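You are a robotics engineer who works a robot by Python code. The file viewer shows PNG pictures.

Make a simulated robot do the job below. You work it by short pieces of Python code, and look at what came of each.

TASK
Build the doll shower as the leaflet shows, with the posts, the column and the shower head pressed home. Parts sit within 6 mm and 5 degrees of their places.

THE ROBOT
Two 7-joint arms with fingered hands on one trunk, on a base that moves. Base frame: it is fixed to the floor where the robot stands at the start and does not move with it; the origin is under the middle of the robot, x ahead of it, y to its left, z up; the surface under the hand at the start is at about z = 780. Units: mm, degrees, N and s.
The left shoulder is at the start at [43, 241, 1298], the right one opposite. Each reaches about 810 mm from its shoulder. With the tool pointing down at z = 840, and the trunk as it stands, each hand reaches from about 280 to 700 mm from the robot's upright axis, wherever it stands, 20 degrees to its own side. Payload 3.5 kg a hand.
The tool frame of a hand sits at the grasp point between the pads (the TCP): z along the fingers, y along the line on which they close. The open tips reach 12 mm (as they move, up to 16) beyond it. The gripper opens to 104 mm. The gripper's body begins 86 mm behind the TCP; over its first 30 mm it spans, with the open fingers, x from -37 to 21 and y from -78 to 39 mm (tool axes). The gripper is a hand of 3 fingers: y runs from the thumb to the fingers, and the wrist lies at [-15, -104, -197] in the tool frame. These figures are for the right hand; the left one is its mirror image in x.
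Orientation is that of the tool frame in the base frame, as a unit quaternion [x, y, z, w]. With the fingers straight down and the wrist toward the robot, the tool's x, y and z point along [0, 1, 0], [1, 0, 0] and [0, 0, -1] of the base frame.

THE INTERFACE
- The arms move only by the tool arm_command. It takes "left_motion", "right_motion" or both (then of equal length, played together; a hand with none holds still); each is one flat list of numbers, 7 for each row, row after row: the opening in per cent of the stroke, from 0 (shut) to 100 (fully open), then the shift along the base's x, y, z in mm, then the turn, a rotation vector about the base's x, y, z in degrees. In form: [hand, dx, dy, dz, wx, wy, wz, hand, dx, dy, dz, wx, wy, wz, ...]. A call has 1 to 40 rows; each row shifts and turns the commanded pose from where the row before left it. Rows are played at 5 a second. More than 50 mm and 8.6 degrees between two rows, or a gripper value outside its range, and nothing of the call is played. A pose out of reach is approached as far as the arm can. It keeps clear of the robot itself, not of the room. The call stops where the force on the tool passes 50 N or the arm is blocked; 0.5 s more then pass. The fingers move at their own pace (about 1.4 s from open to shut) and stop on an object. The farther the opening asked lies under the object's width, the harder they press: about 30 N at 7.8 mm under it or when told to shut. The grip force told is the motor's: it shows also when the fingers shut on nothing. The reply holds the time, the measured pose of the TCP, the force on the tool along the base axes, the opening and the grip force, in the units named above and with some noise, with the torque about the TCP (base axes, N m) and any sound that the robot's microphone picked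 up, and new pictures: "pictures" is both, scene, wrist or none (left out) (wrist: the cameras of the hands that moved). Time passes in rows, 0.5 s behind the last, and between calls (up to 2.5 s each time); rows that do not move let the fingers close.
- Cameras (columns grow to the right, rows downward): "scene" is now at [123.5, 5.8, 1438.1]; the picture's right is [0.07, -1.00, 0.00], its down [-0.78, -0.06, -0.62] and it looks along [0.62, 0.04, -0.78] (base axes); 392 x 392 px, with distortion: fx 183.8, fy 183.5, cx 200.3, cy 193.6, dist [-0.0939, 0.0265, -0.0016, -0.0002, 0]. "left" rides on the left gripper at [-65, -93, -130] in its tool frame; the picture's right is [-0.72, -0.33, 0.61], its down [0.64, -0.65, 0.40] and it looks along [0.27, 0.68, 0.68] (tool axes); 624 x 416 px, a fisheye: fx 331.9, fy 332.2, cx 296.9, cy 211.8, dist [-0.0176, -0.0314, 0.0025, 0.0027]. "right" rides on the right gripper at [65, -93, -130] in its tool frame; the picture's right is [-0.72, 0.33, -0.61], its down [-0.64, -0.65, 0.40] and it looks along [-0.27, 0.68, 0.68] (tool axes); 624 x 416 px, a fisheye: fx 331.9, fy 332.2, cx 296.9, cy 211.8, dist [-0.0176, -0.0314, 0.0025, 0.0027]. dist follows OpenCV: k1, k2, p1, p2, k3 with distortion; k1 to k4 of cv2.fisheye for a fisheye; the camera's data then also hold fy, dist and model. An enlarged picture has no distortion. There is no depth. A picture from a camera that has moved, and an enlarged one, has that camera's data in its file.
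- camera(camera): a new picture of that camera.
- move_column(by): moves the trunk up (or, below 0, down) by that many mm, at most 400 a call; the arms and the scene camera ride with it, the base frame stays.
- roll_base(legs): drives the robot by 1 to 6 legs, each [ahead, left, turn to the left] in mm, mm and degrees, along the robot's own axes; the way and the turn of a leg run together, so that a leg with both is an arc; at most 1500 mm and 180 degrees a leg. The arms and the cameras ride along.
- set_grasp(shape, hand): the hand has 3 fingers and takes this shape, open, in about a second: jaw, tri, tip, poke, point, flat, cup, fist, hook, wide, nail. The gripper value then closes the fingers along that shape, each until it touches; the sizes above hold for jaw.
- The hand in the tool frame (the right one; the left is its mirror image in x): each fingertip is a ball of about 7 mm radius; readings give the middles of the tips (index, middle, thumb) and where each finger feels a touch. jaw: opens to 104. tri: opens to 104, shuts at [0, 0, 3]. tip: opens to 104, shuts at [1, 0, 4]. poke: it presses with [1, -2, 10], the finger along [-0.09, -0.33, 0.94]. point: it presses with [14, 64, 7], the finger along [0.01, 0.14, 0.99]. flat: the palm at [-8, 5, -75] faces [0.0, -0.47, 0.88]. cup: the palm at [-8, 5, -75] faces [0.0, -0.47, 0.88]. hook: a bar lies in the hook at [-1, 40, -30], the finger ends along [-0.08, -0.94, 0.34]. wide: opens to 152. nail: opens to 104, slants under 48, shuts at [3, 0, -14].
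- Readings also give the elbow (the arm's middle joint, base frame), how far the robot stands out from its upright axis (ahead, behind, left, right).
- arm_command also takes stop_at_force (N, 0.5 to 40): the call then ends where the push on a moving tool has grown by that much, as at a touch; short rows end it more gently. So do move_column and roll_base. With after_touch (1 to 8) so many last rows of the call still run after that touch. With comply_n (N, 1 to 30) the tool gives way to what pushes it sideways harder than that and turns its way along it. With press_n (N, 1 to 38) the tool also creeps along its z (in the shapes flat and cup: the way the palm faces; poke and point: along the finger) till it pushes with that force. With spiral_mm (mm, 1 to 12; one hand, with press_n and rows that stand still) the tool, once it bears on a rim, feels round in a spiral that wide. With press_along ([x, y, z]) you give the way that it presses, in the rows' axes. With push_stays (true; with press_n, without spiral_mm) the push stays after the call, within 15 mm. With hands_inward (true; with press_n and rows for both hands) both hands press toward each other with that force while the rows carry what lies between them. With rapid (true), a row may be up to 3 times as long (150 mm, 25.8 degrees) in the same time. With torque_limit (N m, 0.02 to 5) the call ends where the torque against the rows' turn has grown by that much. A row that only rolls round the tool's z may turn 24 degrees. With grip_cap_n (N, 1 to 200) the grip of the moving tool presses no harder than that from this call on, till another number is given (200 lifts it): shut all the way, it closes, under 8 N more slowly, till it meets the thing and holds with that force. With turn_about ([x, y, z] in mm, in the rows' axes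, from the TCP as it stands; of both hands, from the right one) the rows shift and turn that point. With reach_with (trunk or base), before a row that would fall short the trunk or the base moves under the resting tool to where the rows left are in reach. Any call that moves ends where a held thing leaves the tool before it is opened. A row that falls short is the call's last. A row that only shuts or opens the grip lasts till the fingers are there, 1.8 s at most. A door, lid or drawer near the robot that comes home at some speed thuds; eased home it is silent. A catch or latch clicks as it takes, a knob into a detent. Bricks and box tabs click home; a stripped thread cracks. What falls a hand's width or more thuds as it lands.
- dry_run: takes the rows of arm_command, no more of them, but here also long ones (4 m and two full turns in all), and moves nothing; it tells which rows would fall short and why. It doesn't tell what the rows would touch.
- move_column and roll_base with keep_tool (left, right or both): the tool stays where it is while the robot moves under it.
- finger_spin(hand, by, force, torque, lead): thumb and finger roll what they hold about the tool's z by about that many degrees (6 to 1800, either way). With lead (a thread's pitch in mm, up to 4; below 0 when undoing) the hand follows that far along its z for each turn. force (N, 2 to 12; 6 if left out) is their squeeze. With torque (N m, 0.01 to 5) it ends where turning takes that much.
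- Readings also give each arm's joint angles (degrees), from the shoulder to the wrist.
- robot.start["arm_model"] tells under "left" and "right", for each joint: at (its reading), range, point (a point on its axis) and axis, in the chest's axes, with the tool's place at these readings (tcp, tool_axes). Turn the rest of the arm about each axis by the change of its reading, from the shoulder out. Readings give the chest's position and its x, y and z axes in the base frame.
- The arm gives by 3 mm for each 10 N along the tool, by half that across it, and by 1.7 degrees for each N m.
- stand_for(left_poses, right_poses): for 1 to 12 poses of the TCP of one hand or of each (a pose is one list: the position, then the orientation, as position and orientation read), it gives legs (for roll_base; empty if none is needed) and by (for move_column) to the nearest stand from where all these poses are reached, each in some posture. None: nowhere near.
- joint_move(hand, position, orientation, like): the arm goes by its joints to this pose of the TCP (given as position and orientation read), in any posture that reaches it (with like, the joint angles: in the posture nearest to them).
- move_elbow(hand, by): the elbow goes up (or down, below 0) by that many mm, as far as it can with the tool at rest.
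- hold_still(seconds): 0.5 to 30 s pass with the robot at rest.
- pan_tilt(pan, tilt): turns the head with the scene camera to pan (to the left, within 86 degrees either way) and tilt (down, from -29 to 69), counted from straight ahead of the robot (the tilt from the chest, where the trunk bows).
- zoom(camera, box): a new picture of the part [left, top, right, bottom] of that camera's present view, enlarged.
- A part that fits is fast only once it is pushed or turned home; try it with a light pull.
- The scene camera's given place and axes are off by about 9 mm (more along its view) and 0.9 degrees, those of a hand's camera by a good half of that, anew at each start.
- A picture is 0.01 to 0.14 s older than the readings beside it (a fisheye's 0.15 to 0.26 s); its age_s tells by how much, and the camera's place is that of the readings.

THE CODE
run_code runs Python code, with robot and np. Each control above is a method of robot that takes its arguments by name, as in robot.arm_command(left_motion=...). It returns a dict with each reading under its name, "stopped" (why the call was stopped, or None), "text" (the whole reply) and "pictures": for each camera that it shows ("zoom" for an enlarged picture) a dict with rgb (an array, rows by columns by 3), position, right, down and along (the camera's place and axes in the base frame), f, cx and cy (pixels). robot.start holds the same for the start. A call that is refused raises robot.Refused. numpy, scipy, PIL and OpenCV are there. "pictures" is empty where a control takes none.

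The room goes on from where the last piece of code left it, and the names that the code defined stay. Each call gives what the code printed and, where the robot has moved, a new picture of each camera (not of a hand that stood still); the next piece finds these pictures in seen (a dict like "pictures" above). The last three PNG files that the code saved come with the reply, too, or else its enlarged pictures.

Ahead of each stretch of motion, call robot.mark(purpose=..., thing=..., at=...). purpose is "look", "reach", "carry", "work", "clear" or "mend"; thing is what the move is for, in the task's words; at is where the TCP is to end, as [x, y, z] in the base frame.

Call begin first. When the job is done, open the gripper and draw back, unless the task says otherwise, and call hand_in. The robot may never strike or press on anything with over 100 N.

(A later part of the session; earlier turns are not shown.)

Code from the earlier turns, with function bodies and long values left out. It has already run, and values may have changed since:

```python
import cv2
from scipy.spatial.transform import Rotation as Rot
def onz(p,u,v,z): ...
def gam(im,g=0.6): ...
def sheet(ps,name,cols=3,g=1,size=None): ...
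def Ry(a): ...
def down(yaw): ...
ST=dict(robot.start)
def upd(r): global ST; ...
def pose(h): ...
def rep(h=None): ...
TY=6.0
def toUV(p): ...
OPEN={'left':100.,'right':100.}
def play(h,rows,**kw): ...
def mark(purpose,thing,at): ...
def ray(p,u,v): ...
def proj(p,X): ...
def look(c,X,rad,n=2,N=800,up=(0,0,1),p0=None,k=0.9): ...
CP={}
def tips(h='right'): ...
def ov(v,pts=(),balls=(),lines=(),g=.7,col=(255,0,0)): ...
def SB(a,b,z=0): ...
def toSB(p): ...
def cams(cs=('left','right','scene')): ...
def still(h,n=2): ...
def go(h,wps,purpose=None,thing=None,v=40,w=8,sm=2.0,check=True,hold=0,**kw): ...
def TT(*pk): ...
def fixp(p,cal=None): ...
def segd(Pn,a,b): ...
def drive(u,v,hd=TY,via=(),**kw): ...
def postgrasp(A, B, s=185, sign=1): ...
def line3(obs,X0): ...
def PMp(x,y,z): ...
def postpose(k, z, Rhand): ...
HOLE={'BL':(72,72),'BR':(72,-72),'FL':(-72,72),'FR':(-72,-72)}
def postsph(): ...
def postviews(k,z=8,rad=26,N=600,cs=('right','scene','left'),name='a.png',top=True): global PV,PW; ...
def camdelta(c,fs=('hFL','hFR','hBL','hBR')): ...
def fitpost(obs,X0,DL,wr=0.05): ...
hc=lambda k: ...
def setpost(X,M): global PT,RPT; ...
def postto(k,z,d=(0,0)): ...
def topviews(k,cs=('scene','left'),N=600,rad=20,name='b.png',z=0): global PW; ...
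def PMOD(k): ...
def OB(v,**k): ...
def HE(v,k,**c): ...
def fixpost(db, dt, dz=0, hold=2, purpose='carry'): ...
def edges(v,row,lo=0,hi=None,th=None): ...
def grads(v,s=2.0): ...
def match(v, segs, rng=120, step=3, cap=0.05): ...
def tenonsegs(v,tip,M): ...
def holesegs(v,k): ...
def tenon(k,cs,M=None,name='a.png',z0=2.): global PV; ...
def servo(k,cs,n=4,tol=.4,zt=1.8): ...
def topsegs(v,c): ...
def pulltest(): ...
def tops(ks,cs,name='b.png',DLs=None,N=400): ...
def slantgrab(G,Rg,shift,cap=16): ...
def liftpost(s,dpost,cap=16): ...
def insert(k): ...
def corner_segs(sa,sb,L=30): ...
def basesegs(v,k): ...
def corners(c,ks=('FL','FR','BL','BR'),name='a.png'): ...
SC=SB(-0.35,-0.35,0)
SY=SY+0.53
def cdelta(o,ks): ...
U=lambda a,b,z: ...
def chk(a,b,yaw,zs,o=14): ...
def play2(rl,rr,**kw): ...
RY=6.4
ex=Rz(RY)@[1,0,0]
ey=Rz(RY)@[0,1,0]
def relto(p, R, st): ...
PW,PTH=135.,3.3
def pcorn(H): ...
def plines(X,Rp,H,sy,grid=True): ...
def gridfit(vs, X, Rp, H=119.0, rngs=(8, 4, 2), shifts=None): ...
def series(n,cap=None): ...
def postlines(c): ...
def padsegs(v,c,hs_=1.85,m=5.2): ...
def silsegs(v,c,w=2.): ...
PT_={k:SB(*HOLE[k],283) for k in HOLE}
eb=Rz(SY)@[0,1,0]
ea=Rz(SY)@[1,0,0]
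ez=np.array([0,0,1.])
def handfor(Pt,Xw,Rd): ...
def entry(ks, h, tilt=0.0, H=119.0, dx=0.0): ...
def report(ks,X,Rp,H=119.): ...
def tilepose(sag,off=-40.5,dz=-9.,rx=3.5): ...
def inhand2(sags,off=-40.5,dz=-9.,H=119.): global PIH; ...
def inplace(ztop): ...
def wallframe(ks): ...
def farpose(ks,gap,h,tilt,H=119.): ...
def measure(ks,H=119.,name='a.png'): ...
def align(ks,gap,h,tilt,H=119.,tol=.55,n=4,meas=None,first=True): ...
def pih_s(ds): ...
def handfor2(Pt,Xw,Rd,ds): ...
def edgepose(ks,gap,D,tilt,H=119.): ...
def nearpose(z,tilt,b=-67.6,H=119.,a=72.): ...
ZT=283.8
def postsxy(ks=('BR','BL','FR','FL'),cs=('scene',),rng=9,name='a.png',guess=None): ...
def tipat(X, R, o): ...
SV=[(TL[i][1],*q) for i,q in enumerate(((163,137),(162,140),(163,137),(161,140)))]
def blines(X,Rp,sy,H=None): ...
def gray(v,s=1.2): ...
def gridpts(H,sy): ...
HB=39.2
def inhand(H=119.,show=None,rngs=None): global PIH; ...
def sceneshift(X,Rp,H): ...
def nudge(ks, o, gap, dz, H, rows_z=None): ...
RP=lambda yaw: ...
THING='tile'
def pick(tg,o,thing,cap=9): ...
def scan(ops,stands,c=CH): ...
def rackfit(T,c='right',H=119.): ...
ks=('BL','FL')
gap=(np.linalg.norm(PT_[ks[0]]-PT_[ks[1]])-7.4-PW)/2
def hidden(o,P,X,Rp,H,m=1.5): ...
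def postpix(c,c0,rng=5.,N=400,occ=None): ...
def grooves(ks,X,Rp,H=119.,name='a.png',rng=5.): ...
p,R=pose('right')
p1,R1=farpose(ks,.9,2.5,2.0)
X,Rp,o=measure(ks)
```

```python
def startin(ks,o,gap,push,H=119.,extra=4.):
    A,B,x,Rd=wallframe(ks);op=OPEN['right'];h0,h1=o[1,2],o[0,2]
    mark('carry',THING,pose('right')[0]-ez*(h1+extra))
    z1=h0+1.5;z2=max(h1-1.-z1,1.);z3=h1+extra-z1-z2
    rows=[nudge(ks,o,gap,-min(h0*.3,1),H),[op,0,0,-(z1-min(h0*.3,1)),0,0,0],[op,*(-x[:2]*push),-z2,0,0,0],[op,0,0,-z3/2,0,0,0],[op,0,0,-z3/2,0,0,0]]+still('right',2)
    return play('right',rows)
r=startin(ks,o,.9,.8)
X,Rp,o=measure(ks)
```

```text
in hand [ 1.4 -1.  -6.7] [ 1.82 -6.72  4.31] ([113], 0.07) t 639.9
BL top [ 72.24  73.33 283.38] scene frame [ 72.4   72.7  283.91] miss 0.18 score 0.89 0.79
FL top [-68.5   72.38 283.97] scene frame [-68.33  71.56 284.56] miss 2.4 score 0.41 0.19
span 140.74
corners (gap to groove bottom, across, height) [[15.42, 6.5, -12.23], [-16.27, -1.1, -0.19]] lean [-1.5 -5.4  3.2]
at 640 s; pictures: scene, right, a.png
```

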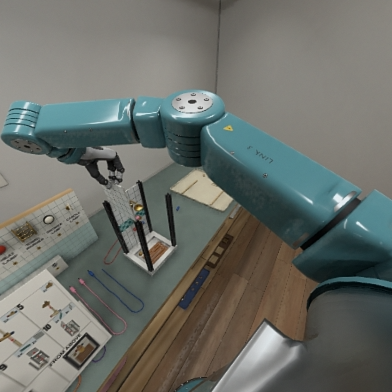

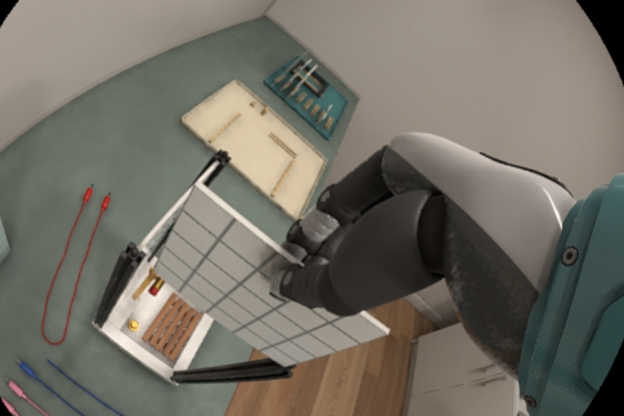

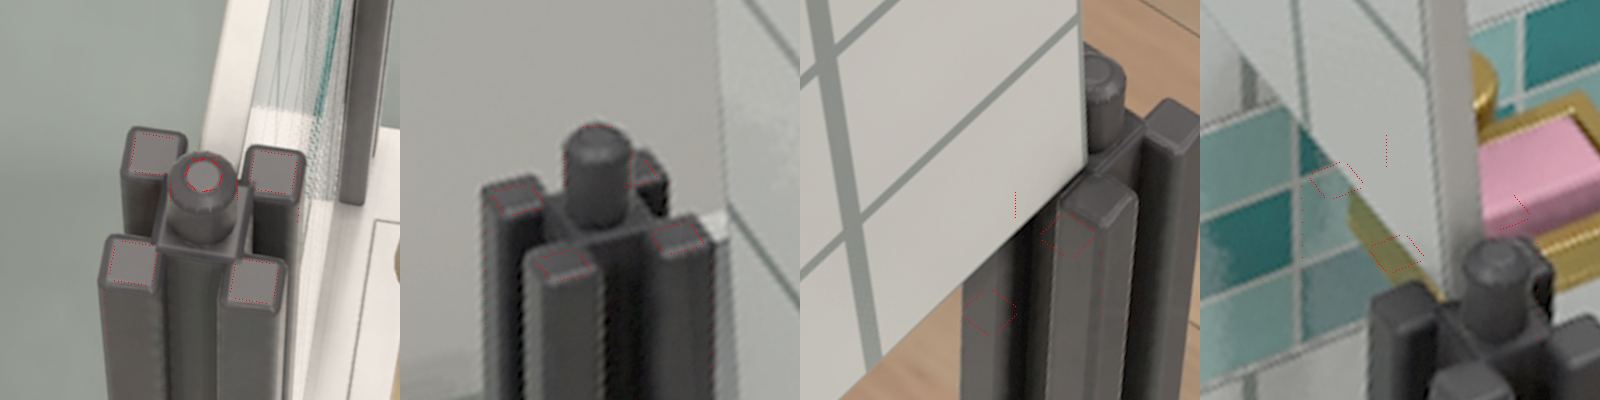

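```python
upd(robot.hold_still(seconds=.5));PT_['FL']=SB(-83,72,284)
cams(('right','scene'));X,Rp=inhand();G=grooves(ks,X,Rp,rng=6);o=report(ks,X,Rp);print(ST['right_fingertips'],ST['right_mean force'])
sheet([look('right',SB(-80,72,283),14,N=640,p0=CP['right']),look('scene',SB(-80,72,283),14,N=640,p0=CP['scene']),look('scene',SB(-72,72,10),30,N=640,p0=CP['scene'])],'b.png',3,g=.6)
```

```text
in hand [ 1.5 -0.9 -6.6] [ 1.92 -6.71  4.21] ([112], 0.08) t 640.4
BL top [ 72.37  73.47 283.27] scene frame [ 72.48  72.58 283.88] miss 0.34 score 0.85 0.78
FL top [-83.68  72.75 282.59] scene frame [-83.55  71.84 283.19] miss 0.28 score 0.56 0.58
span 156.05
corners (gap to groove bottom, across, height) [[15.49, 6.33, -12.16], [-1.07, -0.72, 1.13]] lean [-1.4 -5.4  2.9]
[[7.1, 7.3, 4.4], [-11.5, 5.8, 3.8], [1.0, -8.2, 3.2]] [0.85, -0.36, 0.96]
at 640 s; pictures: scene, a.png, b.png
```

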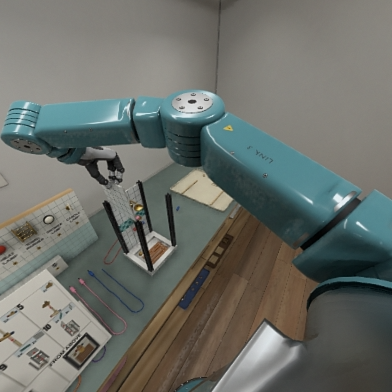

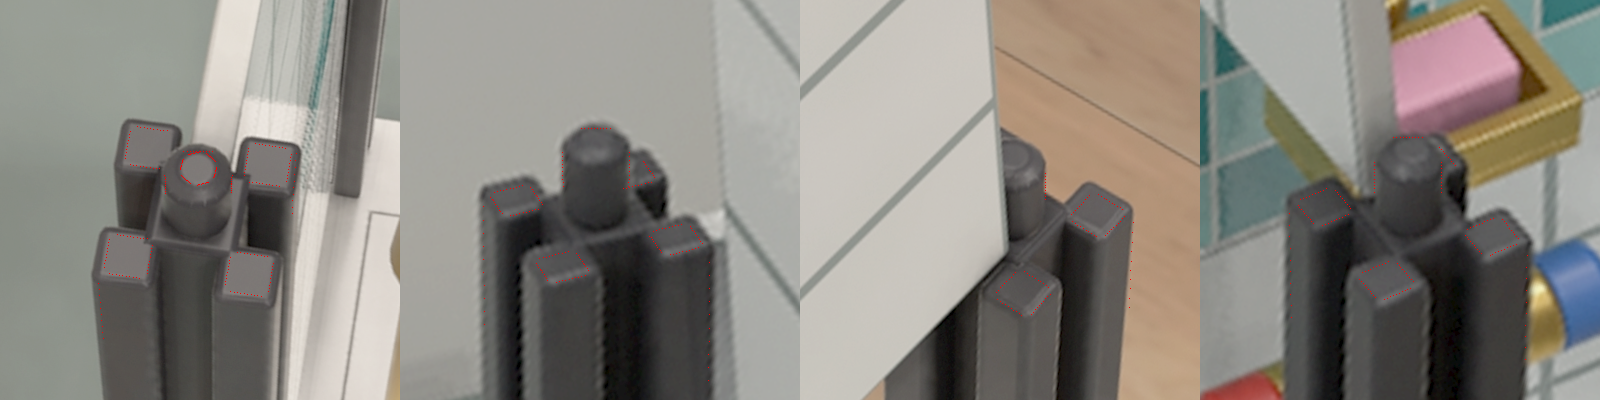

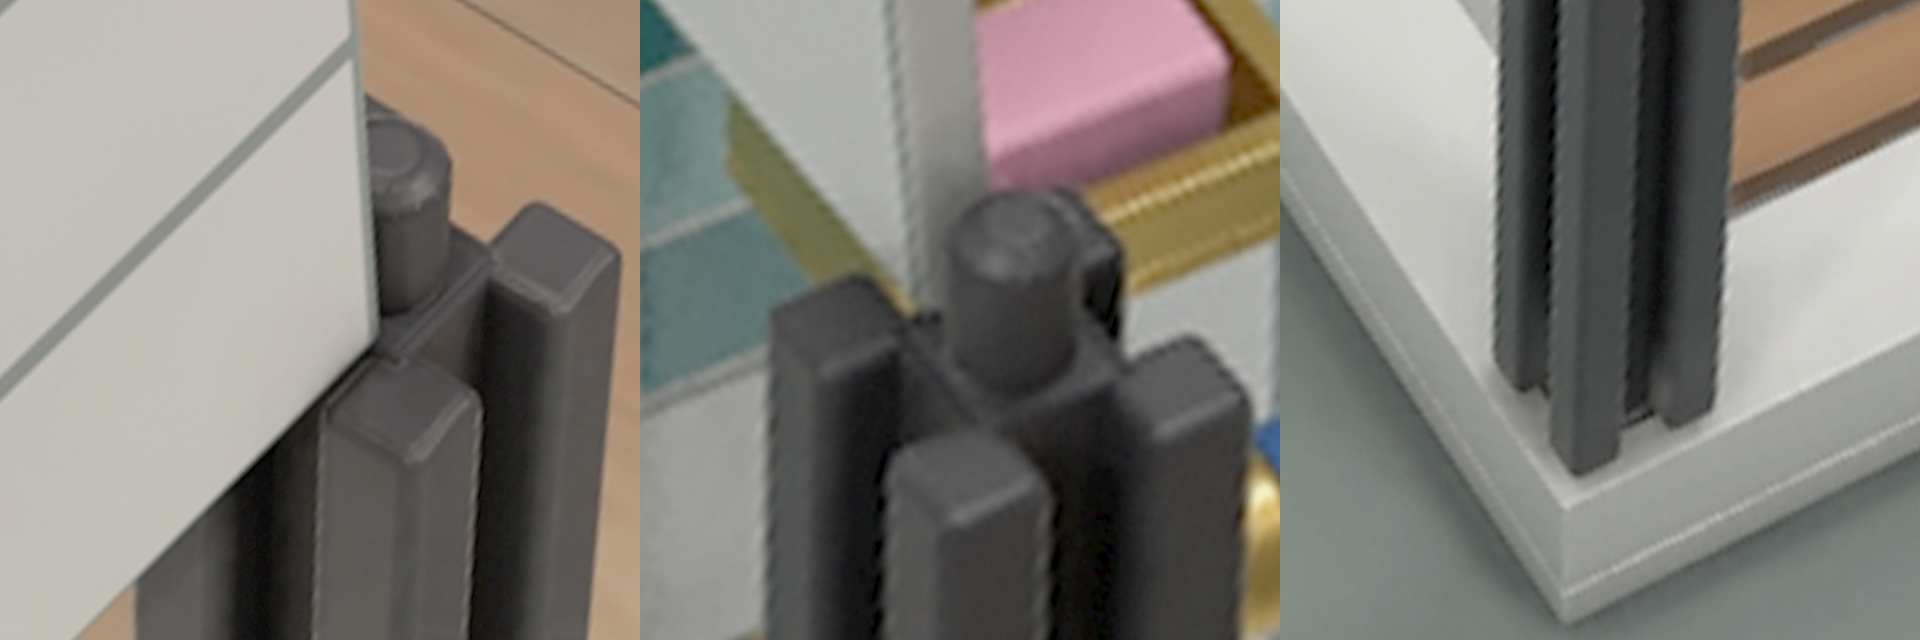

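```python
RL=down(SY-90);Pc=np.array([-67.,0,119]);C0=X+Rp@Pc;dB=SB(-73.2,72.6,0)-PT_['FL'];dB[2]=0;C1=C0+dB
a=handfor2(Pc,C0+dB*.4-ez*.3,RL@Ry(-1.5),0);b=handfor2(Pc,C1-ez*.3,RL@Ry(.5),0)
for q in (a,b): print(toSB(q[0]),np.round(np.degrees(Rot.from_matrix(RL.T@q[1]).as_rotvec()),1))
r=go('right',[(*a,0,3.5),(*b,0,3.5)],'mend','post',v=3.5,w=1.3,sm=.8,hold=2)
PT_['FL']=SB(-74,72.5,284);cams(('right','scene'));X,Rp=inhand2((-8,-5,-2),off=1,dz=-8);G=grooves(ks,X,Rp,rng=7);o=report(ks,X,Rp)
```

```text
[ -7.1   72.19 393.87] [-1.9  5.2 -4.2]
[ -4.71  72.1  396.22] [-1.9  7.2 -4.2]
in hand [-0.3  0.1 -8.1] [ 2.16 -2.73  2.7 ] ([111], 0.08) t 642.3 pinch depth [ 0.9 -0.2 11.3]
BL top [ 73.46  72.85 284.56] scene frame [ 73.05  72.9  283.99] miss 0.2 score 0.6 0.69
FL top [-80.53  72.36 284.37] scene frame [-80.93  72.33 284.02] miss 0.15 score 0.42 0.69
span 153.99
corners (gap to groove bottom, across, height) [[-1.04, -3.92, 5.86], [13.07, -0.5, -4.29]] lean [ 0.5  4.4 -1.5]
at 642 s; pictures: scene, right, a.png
```

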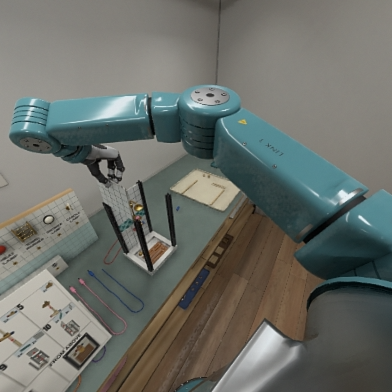

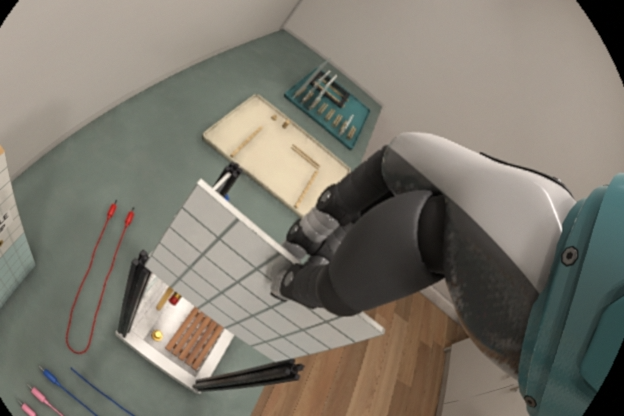

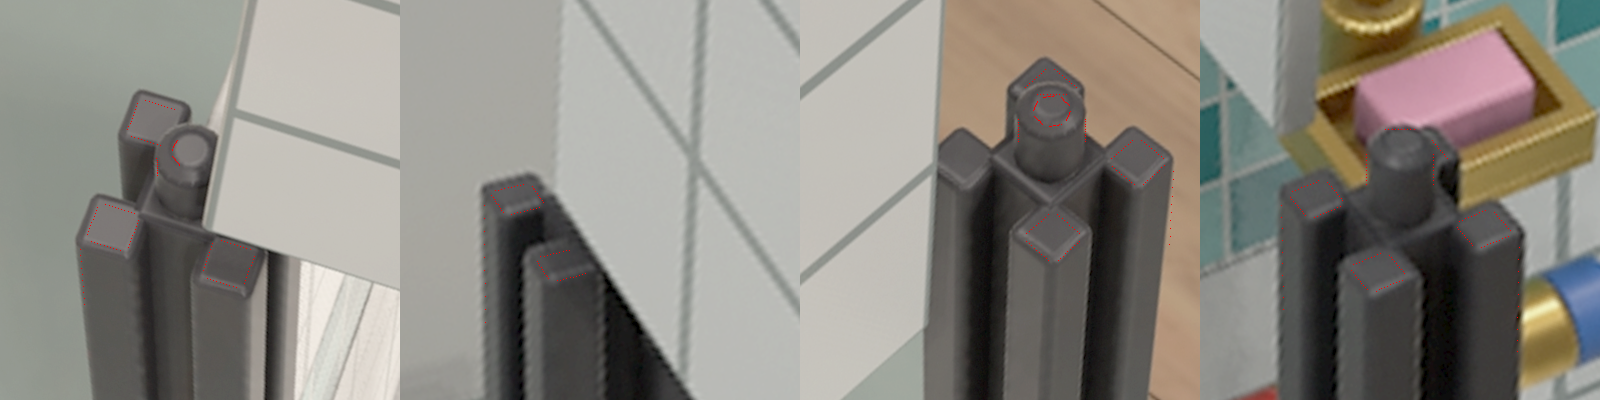

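```python
A,B,x,Rd=wallframe(ks);y=Rd[:,1];p,R=pose('right');Pc=np.array([-PW/2,0,119])
a=handfor(Pc,B+x*14+ez*4-y*3,Rd@Ry(3));b=handfor(Pc,B+x*(3.7-1.2)+ez*2.5-y*5.4,Rd@Ry(2.5))
r=go('right',[(*a,0,5),(*b,0,5)],'mend','post',v=5,w=1.5,sm=.8,hold=2)
X,Rp,o=measure(ks,name='b.png')
if abs(o[1,1]+5.4)<2.2 and -4<o[1,0]<1.5:
    A,B,x,Rd=wallframe(ks);C0=X+Rp@Pc;C1=C0-ez*o[1,2]-Rd[:,1]*(o[1,1]+5.4);dB=SB(-72.8,72.6,0)-B;dB[2]=0
    w=[handfor2(Pc,C1,Rd@Ry(2.5),0),handfor2(Pc,C1+dB*.15,Rd@Ry(0),-2.5),handfor2(Pc,C1+dB,Rd@Ry(0),-2.5),handfor2(Pc,C1+dB,Rd@Ry(2.),-.5),handfor2(Pc,C1+dB+ez*3.5,Rd@Ry(2.),-.5)]
    r=go('right',[(*q,0,3.5) for q in w],'mend','post',v=3.5,w=1.5,sm=.6,hold=2)
    PT_['FL']=SB(-74,72.5,284);cams(('right','scene'));X,Rp=inhand();G=grooves(ks,X,Rp,rng=7);o=report(ks,X,Rp)
```

```text
in hand [ 1.   0.7 -8.8] [ 2.23 -1.8   2.53] ([111], 0.07) t 643.8
BL top [ 74.2   73.81 285.23] scene frame [ 72.98  72.48 284.37] miss 0.99 score 0.79 0.76
FL top [-79.83  73.36 285.05] scene frame [-81.16  72.31 284.38] miss 0.03 score 0.68 0.7
span 154.03
corners (gap to groove bottom, across, height) [[10.17, -5.3, 9.7], [1.71, -4.21, 1.7]] lean [-0.   3.5 -0.5]
at 644 s; pictures: scene, right, b.png
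```

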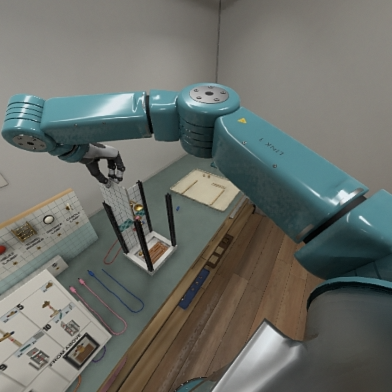

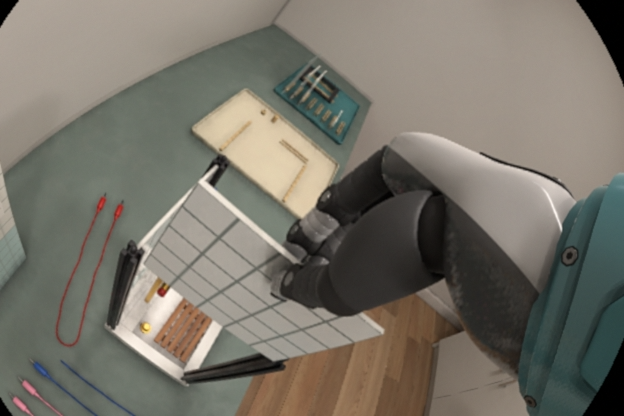

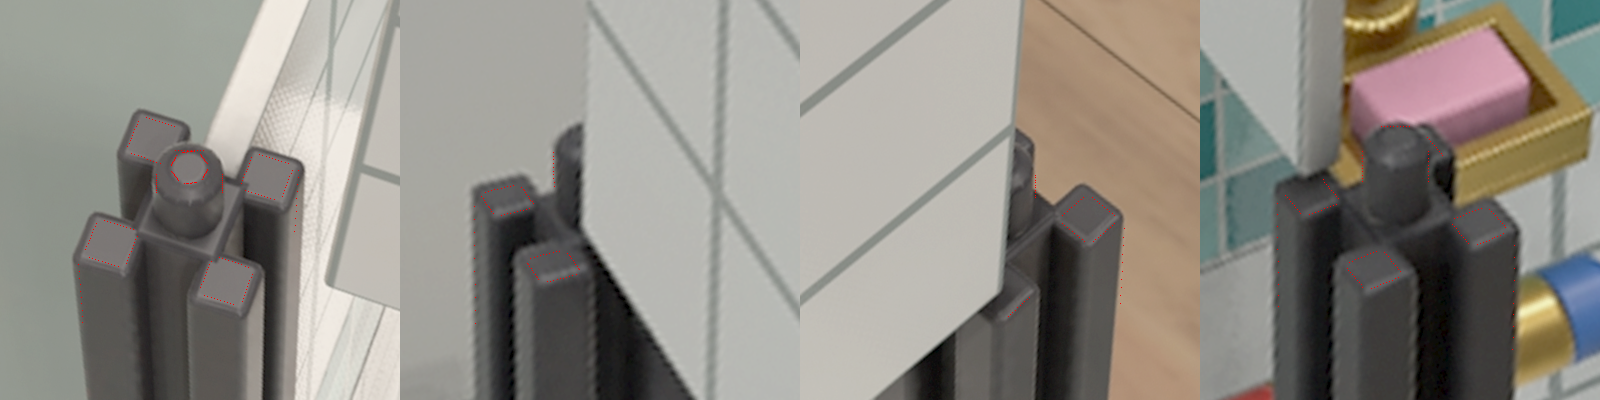

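```python
A,B,x,Rd=wallframe(ks);y=Rd[:,1];C1=B+x*(3.7-1.5)-y*5.3;dB=SB(-72.8+1.2,72.6+1,0)-B;dB[2]=0
w=[handfor2(Pc,C1+ez*2,Rd@Ry(3.),0),handfor2(Pc,C1,Rd@Ry(3.),0),handfor2(Pc,C1+dB*.15,Rd@Ry(0),-3),handfor2(Pc,C1+dB,Rd@Ry(0),-3),handfor2(Pc,C1+dB,Rd@Ry(2.5),-.5),handfor2(Pc,C1+dB+ez*3.5,Rd@Ry(2.5),-.5)]
r=go('right',[(*q,0,3.) for q in w],'mend','post',v=3.,w=1.5,sm=.6,hold=2)
PT_['FL']=SB(-74,72.5,284);cams(('right','scene'));X,Rp=inhand();G=grooves(ks,X,Rp,rng=7);o=report(ks,X,Rp)
```

```text
in hand [-1.5 -1.2 -5.7] [ 2.2  -1.73  2.49] ([111], 0.07) t 646.3
BL top [ 73.22  73.59 283.89] scene frame [ 73.07  72.51 284.27] miss 0.65 score 0.86 0.69
FL top [-74.05  73.28 283.94] scene frame [-74.01  72.32 284.48] miss 0.04 score 0.7 0.65
span 147.27
corners (gap to groove bottom, across, height) [[4.41, -4.93, 9.82], [0.65, -4.72, 2.5]] lean [-0.4  3.1 -0.1]
at 646 s; pictures: scene, right, a.png
```

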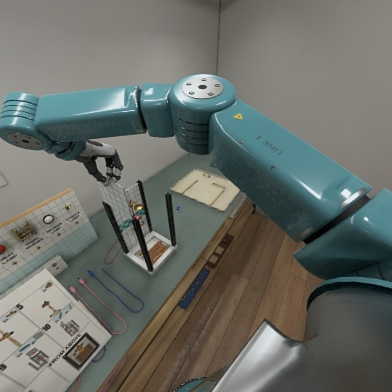

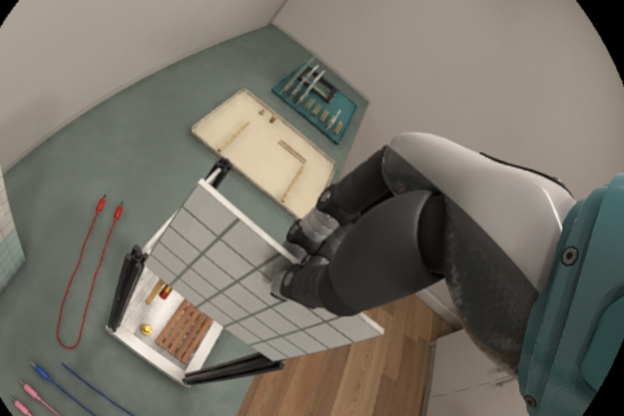

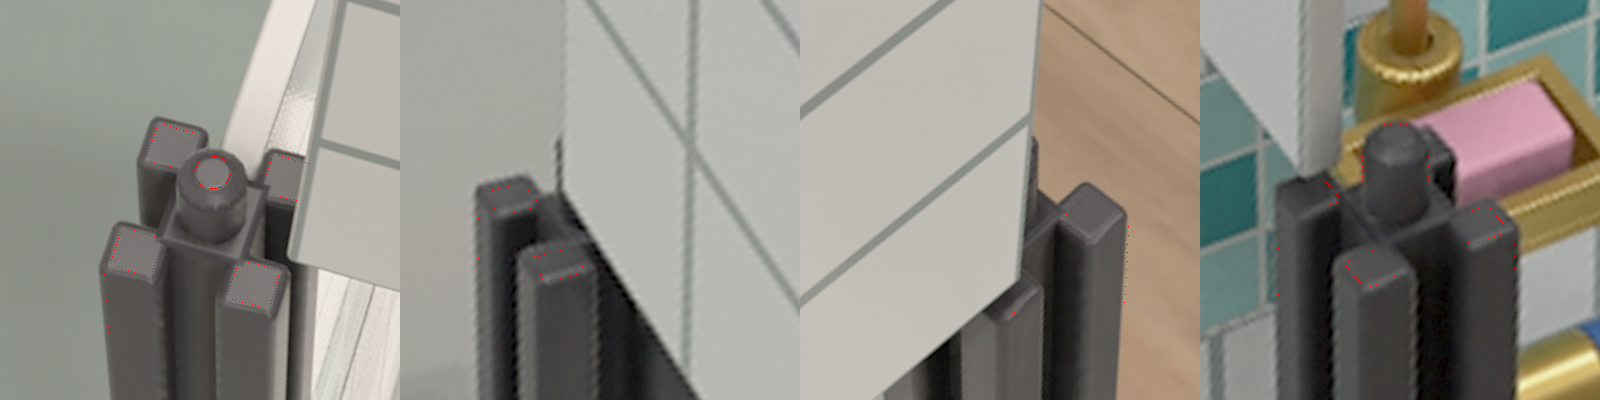

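```python
def tryin(ks,H=119.,tilt=.6,h=2.2,meas=None,tol=.9,n=3,first=True):
    meas=meas or measure
    for i in range(n):
        play_=np.linalg.norm((PT_[ks[0]]-PT_[ks[1]])[:2])-7.4-PW;gap=max(play_/2,1.)
        if i or first:
            p1,R1=farpose(ks,gap,h,tilt,H);go('right',[(p1,R1,0)],'carry',THING,v=5,w=1.5,sm=.8,hold=3)
        X,Rp,o=meas(ks,H)
        if np.abs(o[:,1]).max()<tol+.5 and abs(o[1,0]-gap)<1.5 and o[:,2].min()>.5:
            dz=o[1,2]+2.8;mark('carry',THING,pose('right')[0]-ez*dz)
            play('right',[nudge(ks,o,gap,0,H),[OPEN['right'],0,0,-dz*.45,0,0,0],[OPEN['right'],0,0,-dz*.55,0,0,0]]+still('right',2))
            X,Rp,o=meas(ks,H);return X,Rp,o
    return X,Rp,o
X,Rp,o=tryin(ks)
```

```text
in hand [ 0.5 -0.1 -7.4] [ 2.08 -1.45  2.52] ([111], 0.07) t 647.6
BL top [ 74.22  73.51 284.15] scene frame [ 73.58  72.54 283.84] miss 0.4 score 0.76 0.77
FL top [-72.81  72.92 284.01] scene frame [-73.48  71.92 283.92] miss 0.24 score 0.46 0.62
span 147.03
corners (gap to groove bottom, across, height) [[2.45, 0.07, 3.41], [2.2, -0.45, 1.8]] lean [0.2 0.7 0.2]
in hand [ 0.6 -1.1 -7.9] [ 2.15 -1.44  2.42] ([111], 0.07) t 648.7
BL top [ 73.79  72.81 284.6 ] scene frame [ 73.21  72.5  284.03] miss 0.51 score 0.75 0.72
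FL top [-73.03  71.91 284.42] scene frame [-73.59  71.75 283.98] miss 0.35 score 0.5 0.63
span 146.82
corners (gap to groove bottom, across, height) [[1.61, 0.14, -0.84], [2.82, -0.43, -2.42]] lean [0.2 0.8 0.2]
at 649 s; pictures: scene, right, a.png
```

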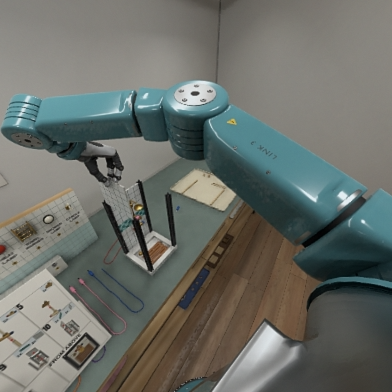

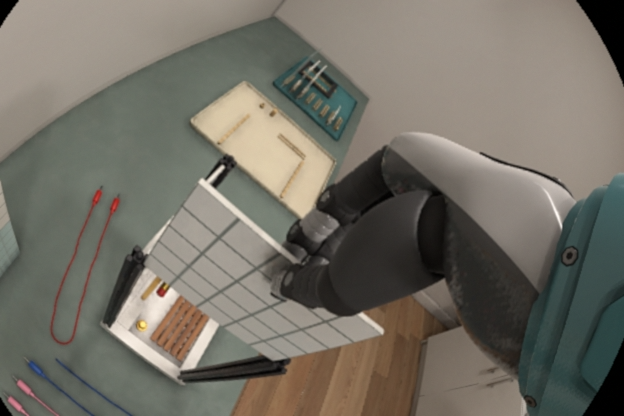

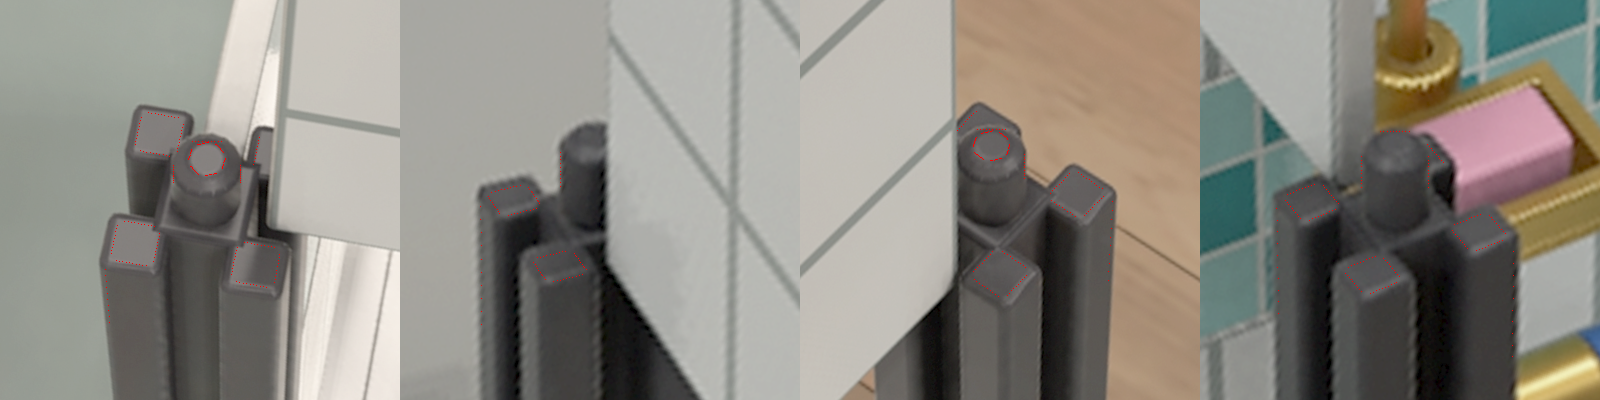

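```python
def wallpose(ks,z,H=119.,dl=np.zeros(3),tilt=0.):
    a,b=SB(*HOLE[ks[0]],0),SB(*HOLE[ks[1]],0);x=(a-b)/np.linalg.norm(a-b);Rd=np.c_[x,np.cross(-ez,x),-ez]
    return handfor(np.array([0,0,H]),(a+b)/2+ez*z+dl,Rd@Ry(tilt))
dl=ea*.4+eb*.4;p,R=pose('right')
a=wallpose(ks,240,dl=dl);b=wallpose(ks,90,dl=dl)
r=go('right',[(p-ez*8-ea*.4,R,0,6),(*a,0,12),(*b,0,16)],'carry','tile',v=14,w=1,sm=1,hold=2);rep('right')
cams(('right','scene','left'));X,Rp=inhand();print([toSB(X+Rp@[sx*PW/2,0,119]) for sx in (1,-1)],toSB(np.array(ST['right_elbow'])))
sheet([look('right',SB(0,72,150),130,N=640,p0=CP['right']),look('scene',SB(0,72,230),200,N=640,p0=CP['scene']),look('left',SB(0,72,230),230,N=640,p0=CP['left'])],'b.png',3,g=.7)
```

```text
right [ 547.4  501.2 1004.2] z [ 0.03 -0.04 -1.  ] y [ 0.14 -0.99  0.04] w 0.1 gf 8.9 F [-1.3, 0.3, -0.3] M [0.04, -0.01, 0.0] q [88.8, 3.7, -111.9, 53.1, 66.6, -91.5, 127.3] el [288.3, 464.9, 1286.9]
base [-6.9, 749.4, -9.1] chest [12.1, 748.4, 1321.8] stopped None
left_mean force: [0.19, 0.2, -0.07]
right_mean force: [0.27, -0.07, -0.68]
right_fingertips: [[7.1, 7.3, 4.4], [-10.8, 7.4, 3.2], [0.2, -7.0, 2.9]]
right_touch: [[7.0, 3.1, 4.1], [-11.4, 1.3, 4.3], [-0.5, -2.2, 4.5]]
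right joints allow a turn about the tool's z of: [20.0, -100.0]
in hand [ 1.2  0.4 -7. ] [ 2.22 -1.27  2.48] ([111], 0.06) t 652.2
[array([69.17, 71.98, 88.88]), array([-65.83,  71.62,  88.64])] [-261.01   61.13  483.45]
at 652 s; pictures: scene, right, b.png
```

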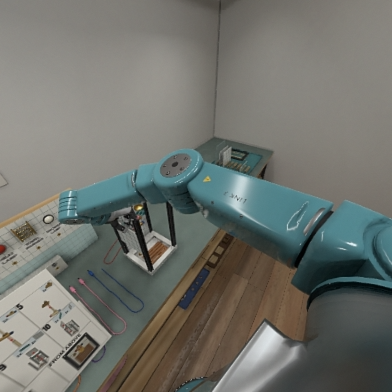

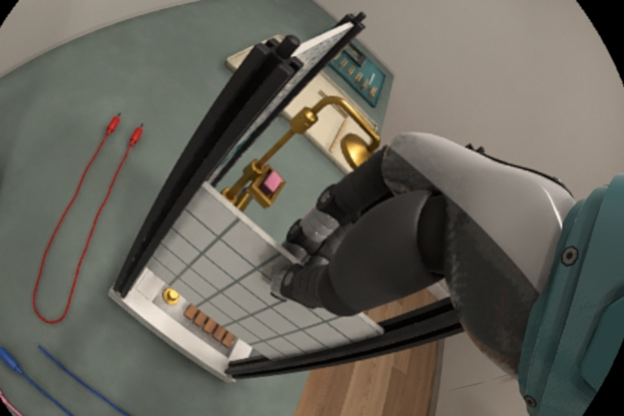

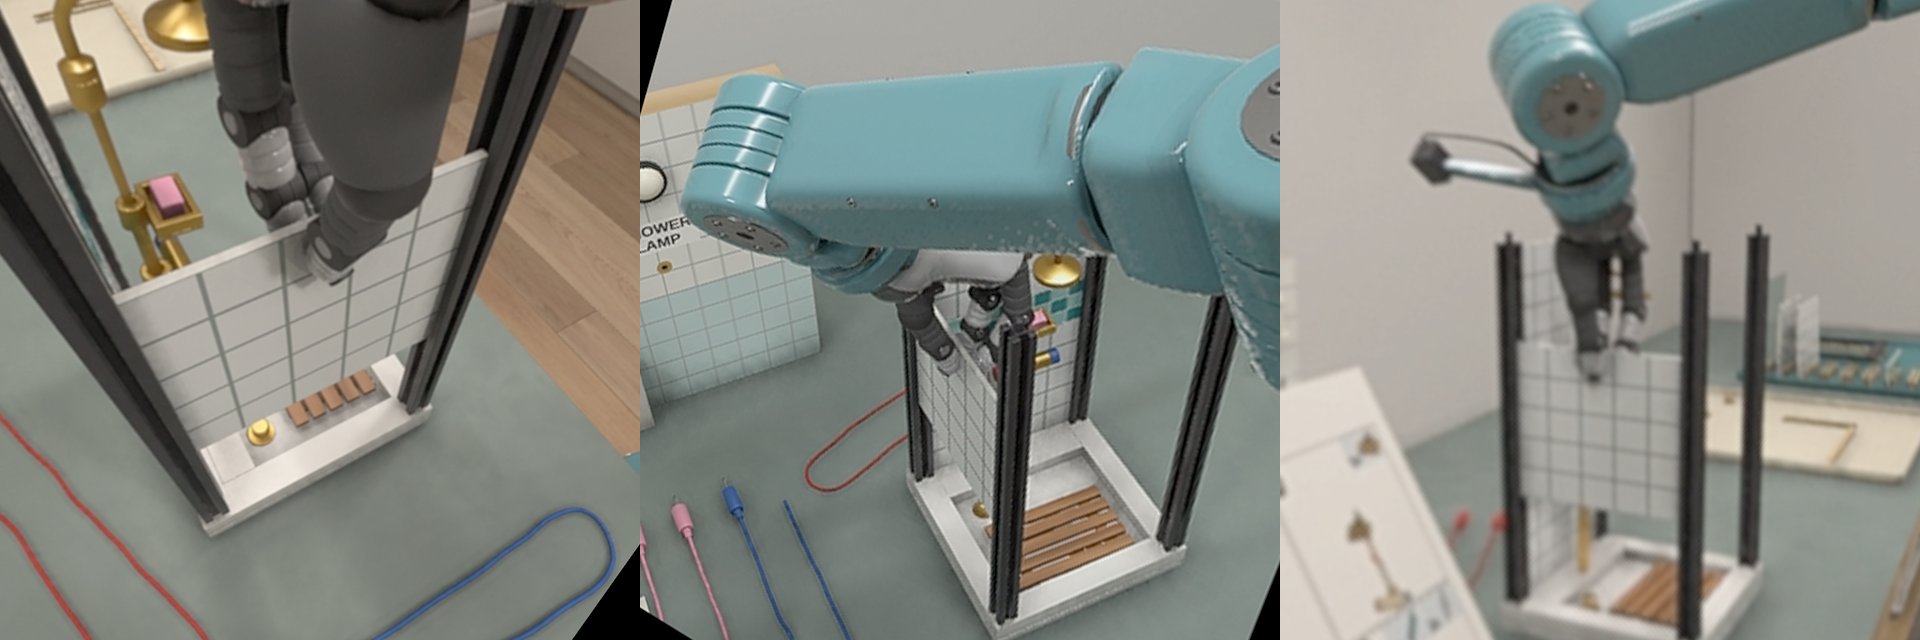

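```python
p,R=pose('right');d=-ea*.8+eb*.2
r=go('right',[(p+d-ez*79,R,0,14)],'carry','tile',sm=1.)
r=go('right',[(p+d-ez*91,R,0,4)],'carry','tile',sm=.5,hold=1,stop_at_force=2.);print(toSB(pose('right')[0]),toSB(np.array(ST['right_elbow'])))
cams(('right','scene','left'));X,Rp=inhand();print([toSB(X+Rp@[sx*PW/2,0,119]) for sx in (1,-1)])
sheet([look('right',SB(0,72,60),100,N=640,p0=CP['right']),look('scene',SB(0,72,60),100,N=640,p0=CP['scene']),look('left',SB(0,72,200),230,N=640,p0=CP['left'])],'b.png',3,g=.7)
```

```text
STOPPED: stopped in row 5 (right hand): the force on the tool changed by as much as was asked; the commanded pose now lies on the row's line, as far along as the tool got
[ -0.21  72.52 112.35] [-269.59  102.34  417.05]
in hand [-0.5  2.4 -7.3] [ 3.15 -1.11  2.14] ([112], 0.06) t 655.5
[array([67.21, 72.23,  1.01]), array([-67.79,  71.32,   0.44])]
at 655 s; pictures: scene, right, b.png
```

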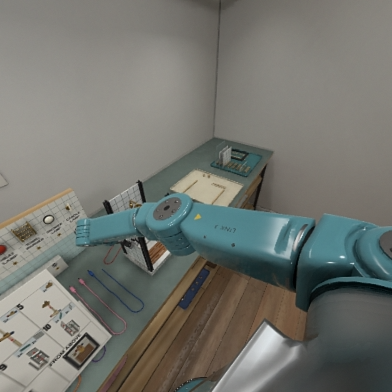

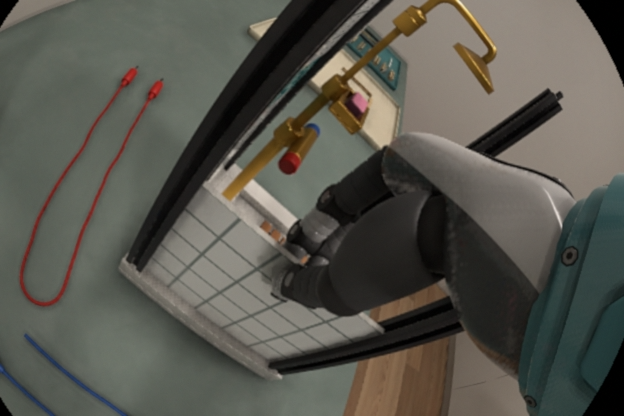

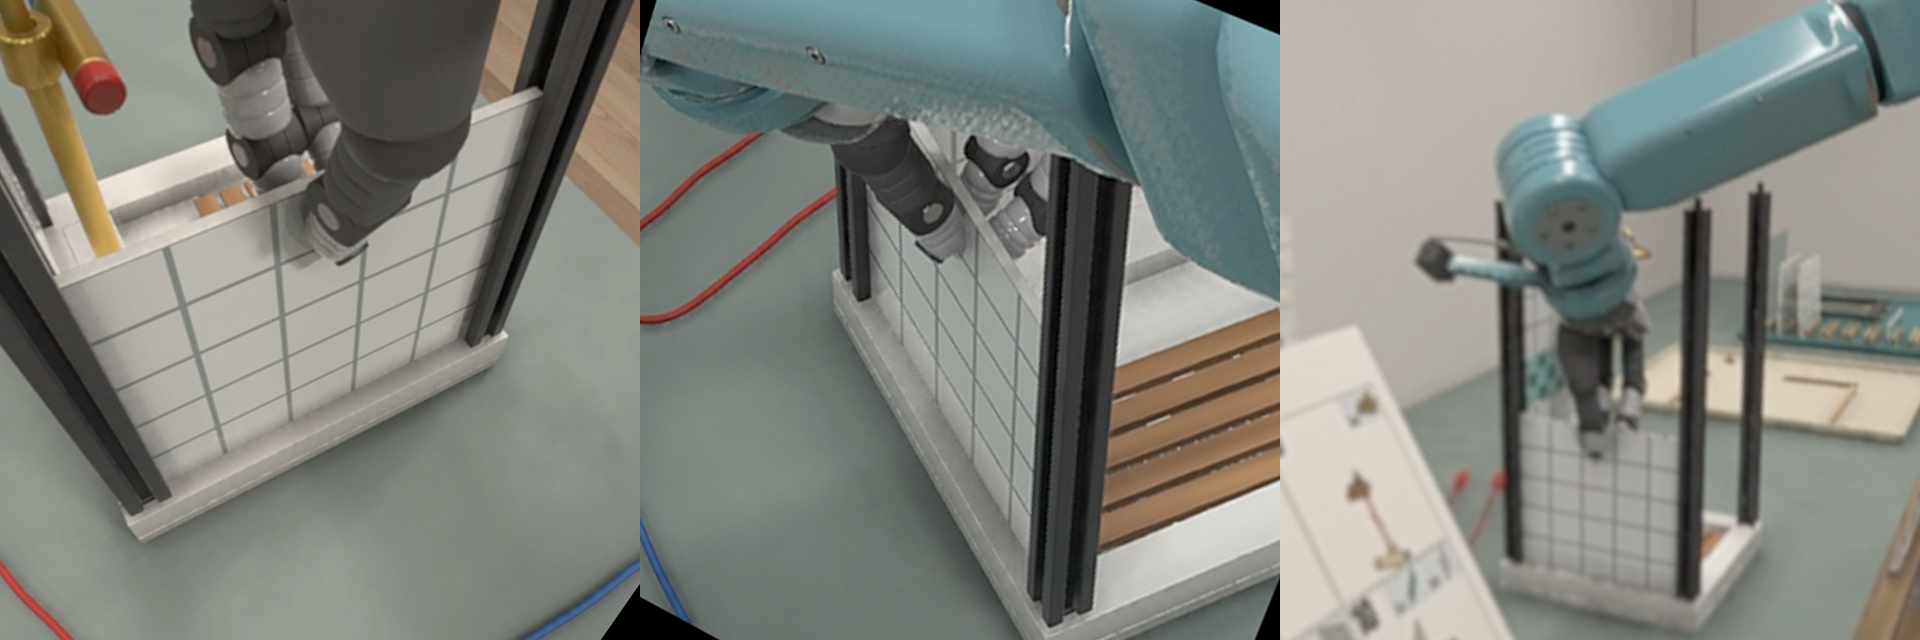

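```python
p,R=pose('right');mark('clear','tile',p+ez*210)
r=play('right',[[10,0,0,0,0,0,0]]*2)
r=go('right',[(p+ez*20,R,10,9),(p+ez*185,R,11,28),(p+ez*215-eb*8,R,12,22)],'clear','tile',v=25,sm=1.5,hold=3)
cams(('right','scene','left'))
PX=postsxy(('BL','FL'),('scene','right'),rng=5)
```

```text
BL scene [ 1.07 -0.85] 0.68
BL right [ 1.09 -0.26] 0.85
FL scene [-1.39 -2.05] 0.58
FL right [-1.58 -1.14] 0.47
at 660 s; pictures: scene, right, a.png
```

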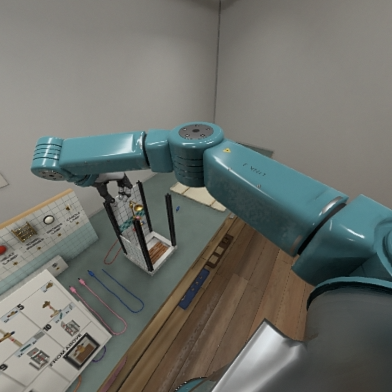

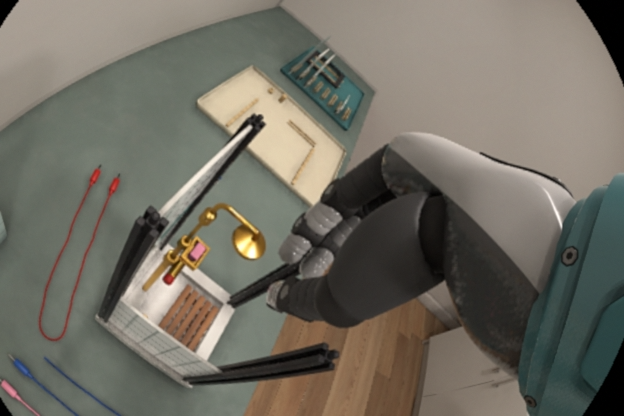

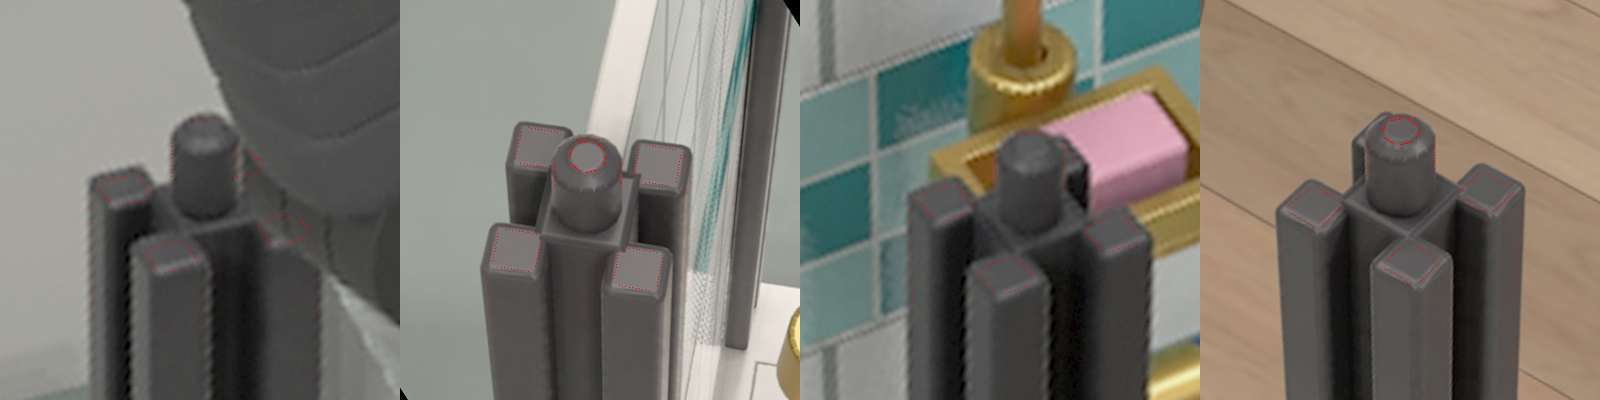

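```python
THING='border';KIND='border'
B2=(onz(*SV[2],822.5)+onz(*SV[3],822.5))/2;tg=B2+ey*1+ex*.6+ez*18;mark('reach','border',tg)
drive(150,-40,TY)
Rg=RP(RY);p,R=pose('right');print(toUV(p))
r=go('right',[(tg+ey*70+ex*25+ez*130,Rg,14,40),(tg+ez*20,Rg,14,28),(tg,Rg,14,12)],'reach','border',v=40,w=8,sm=2,hold=2);rep('right')
cams(('right','scene'))
X,Rp,v=rackfit(B2,'right',HB);X2,R2,v2=rackfit(B2,'scene',HB)
sheet([ov(v,lines=blines(X,Rp,-1),g=.9),ov(v2,balls=[(t,7) for t in tips()],lines=blines(X,Rp,-1),g=.9)],'a.png',2)
```

```text
drive -> [148.35 -32.18] 5.9 None
[ 735.84 -198.91 1129.8 ]
right [ 584.3 -468.1  840.9] z [ 0.07  0.01 -1.  ] y [0.99 0.11 0.07] w 11.5 gf 0.0 F [0.2, 0.5, 0.0] M [-0.01, 0.02, 0.05] q [51.1, 77.4, -102.9, 87.5, -31.9, -11.1, 123.8] el [309.0, -531.8, 1255.6]
base [151.0, -16.9, 5.9] chest [170.4, -14.7, 1324.7] stopped None
left_mean force: [0.15, -0.1, 0.11]
right_mean force: [-0.32, -0.28, -0.61]
right_fingertips: [[6.4, 14.5, 4.6], [-11.9, 13.8, 3.7], [-1.0, -14.4, 3.8]]
right joints allow a turn about the tool's z of: [170.0, 0.0]
right top [-0.8  1.5 -2.2] [-1.61 -0.68  0.7 ] ([79], 0.69)
scene top [ 23.9 -39.6 -68.4] [-10.93 -17.87   4.12] ([35], 0.39)
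at 668 s; pictures: scene, right, left, a.png
```

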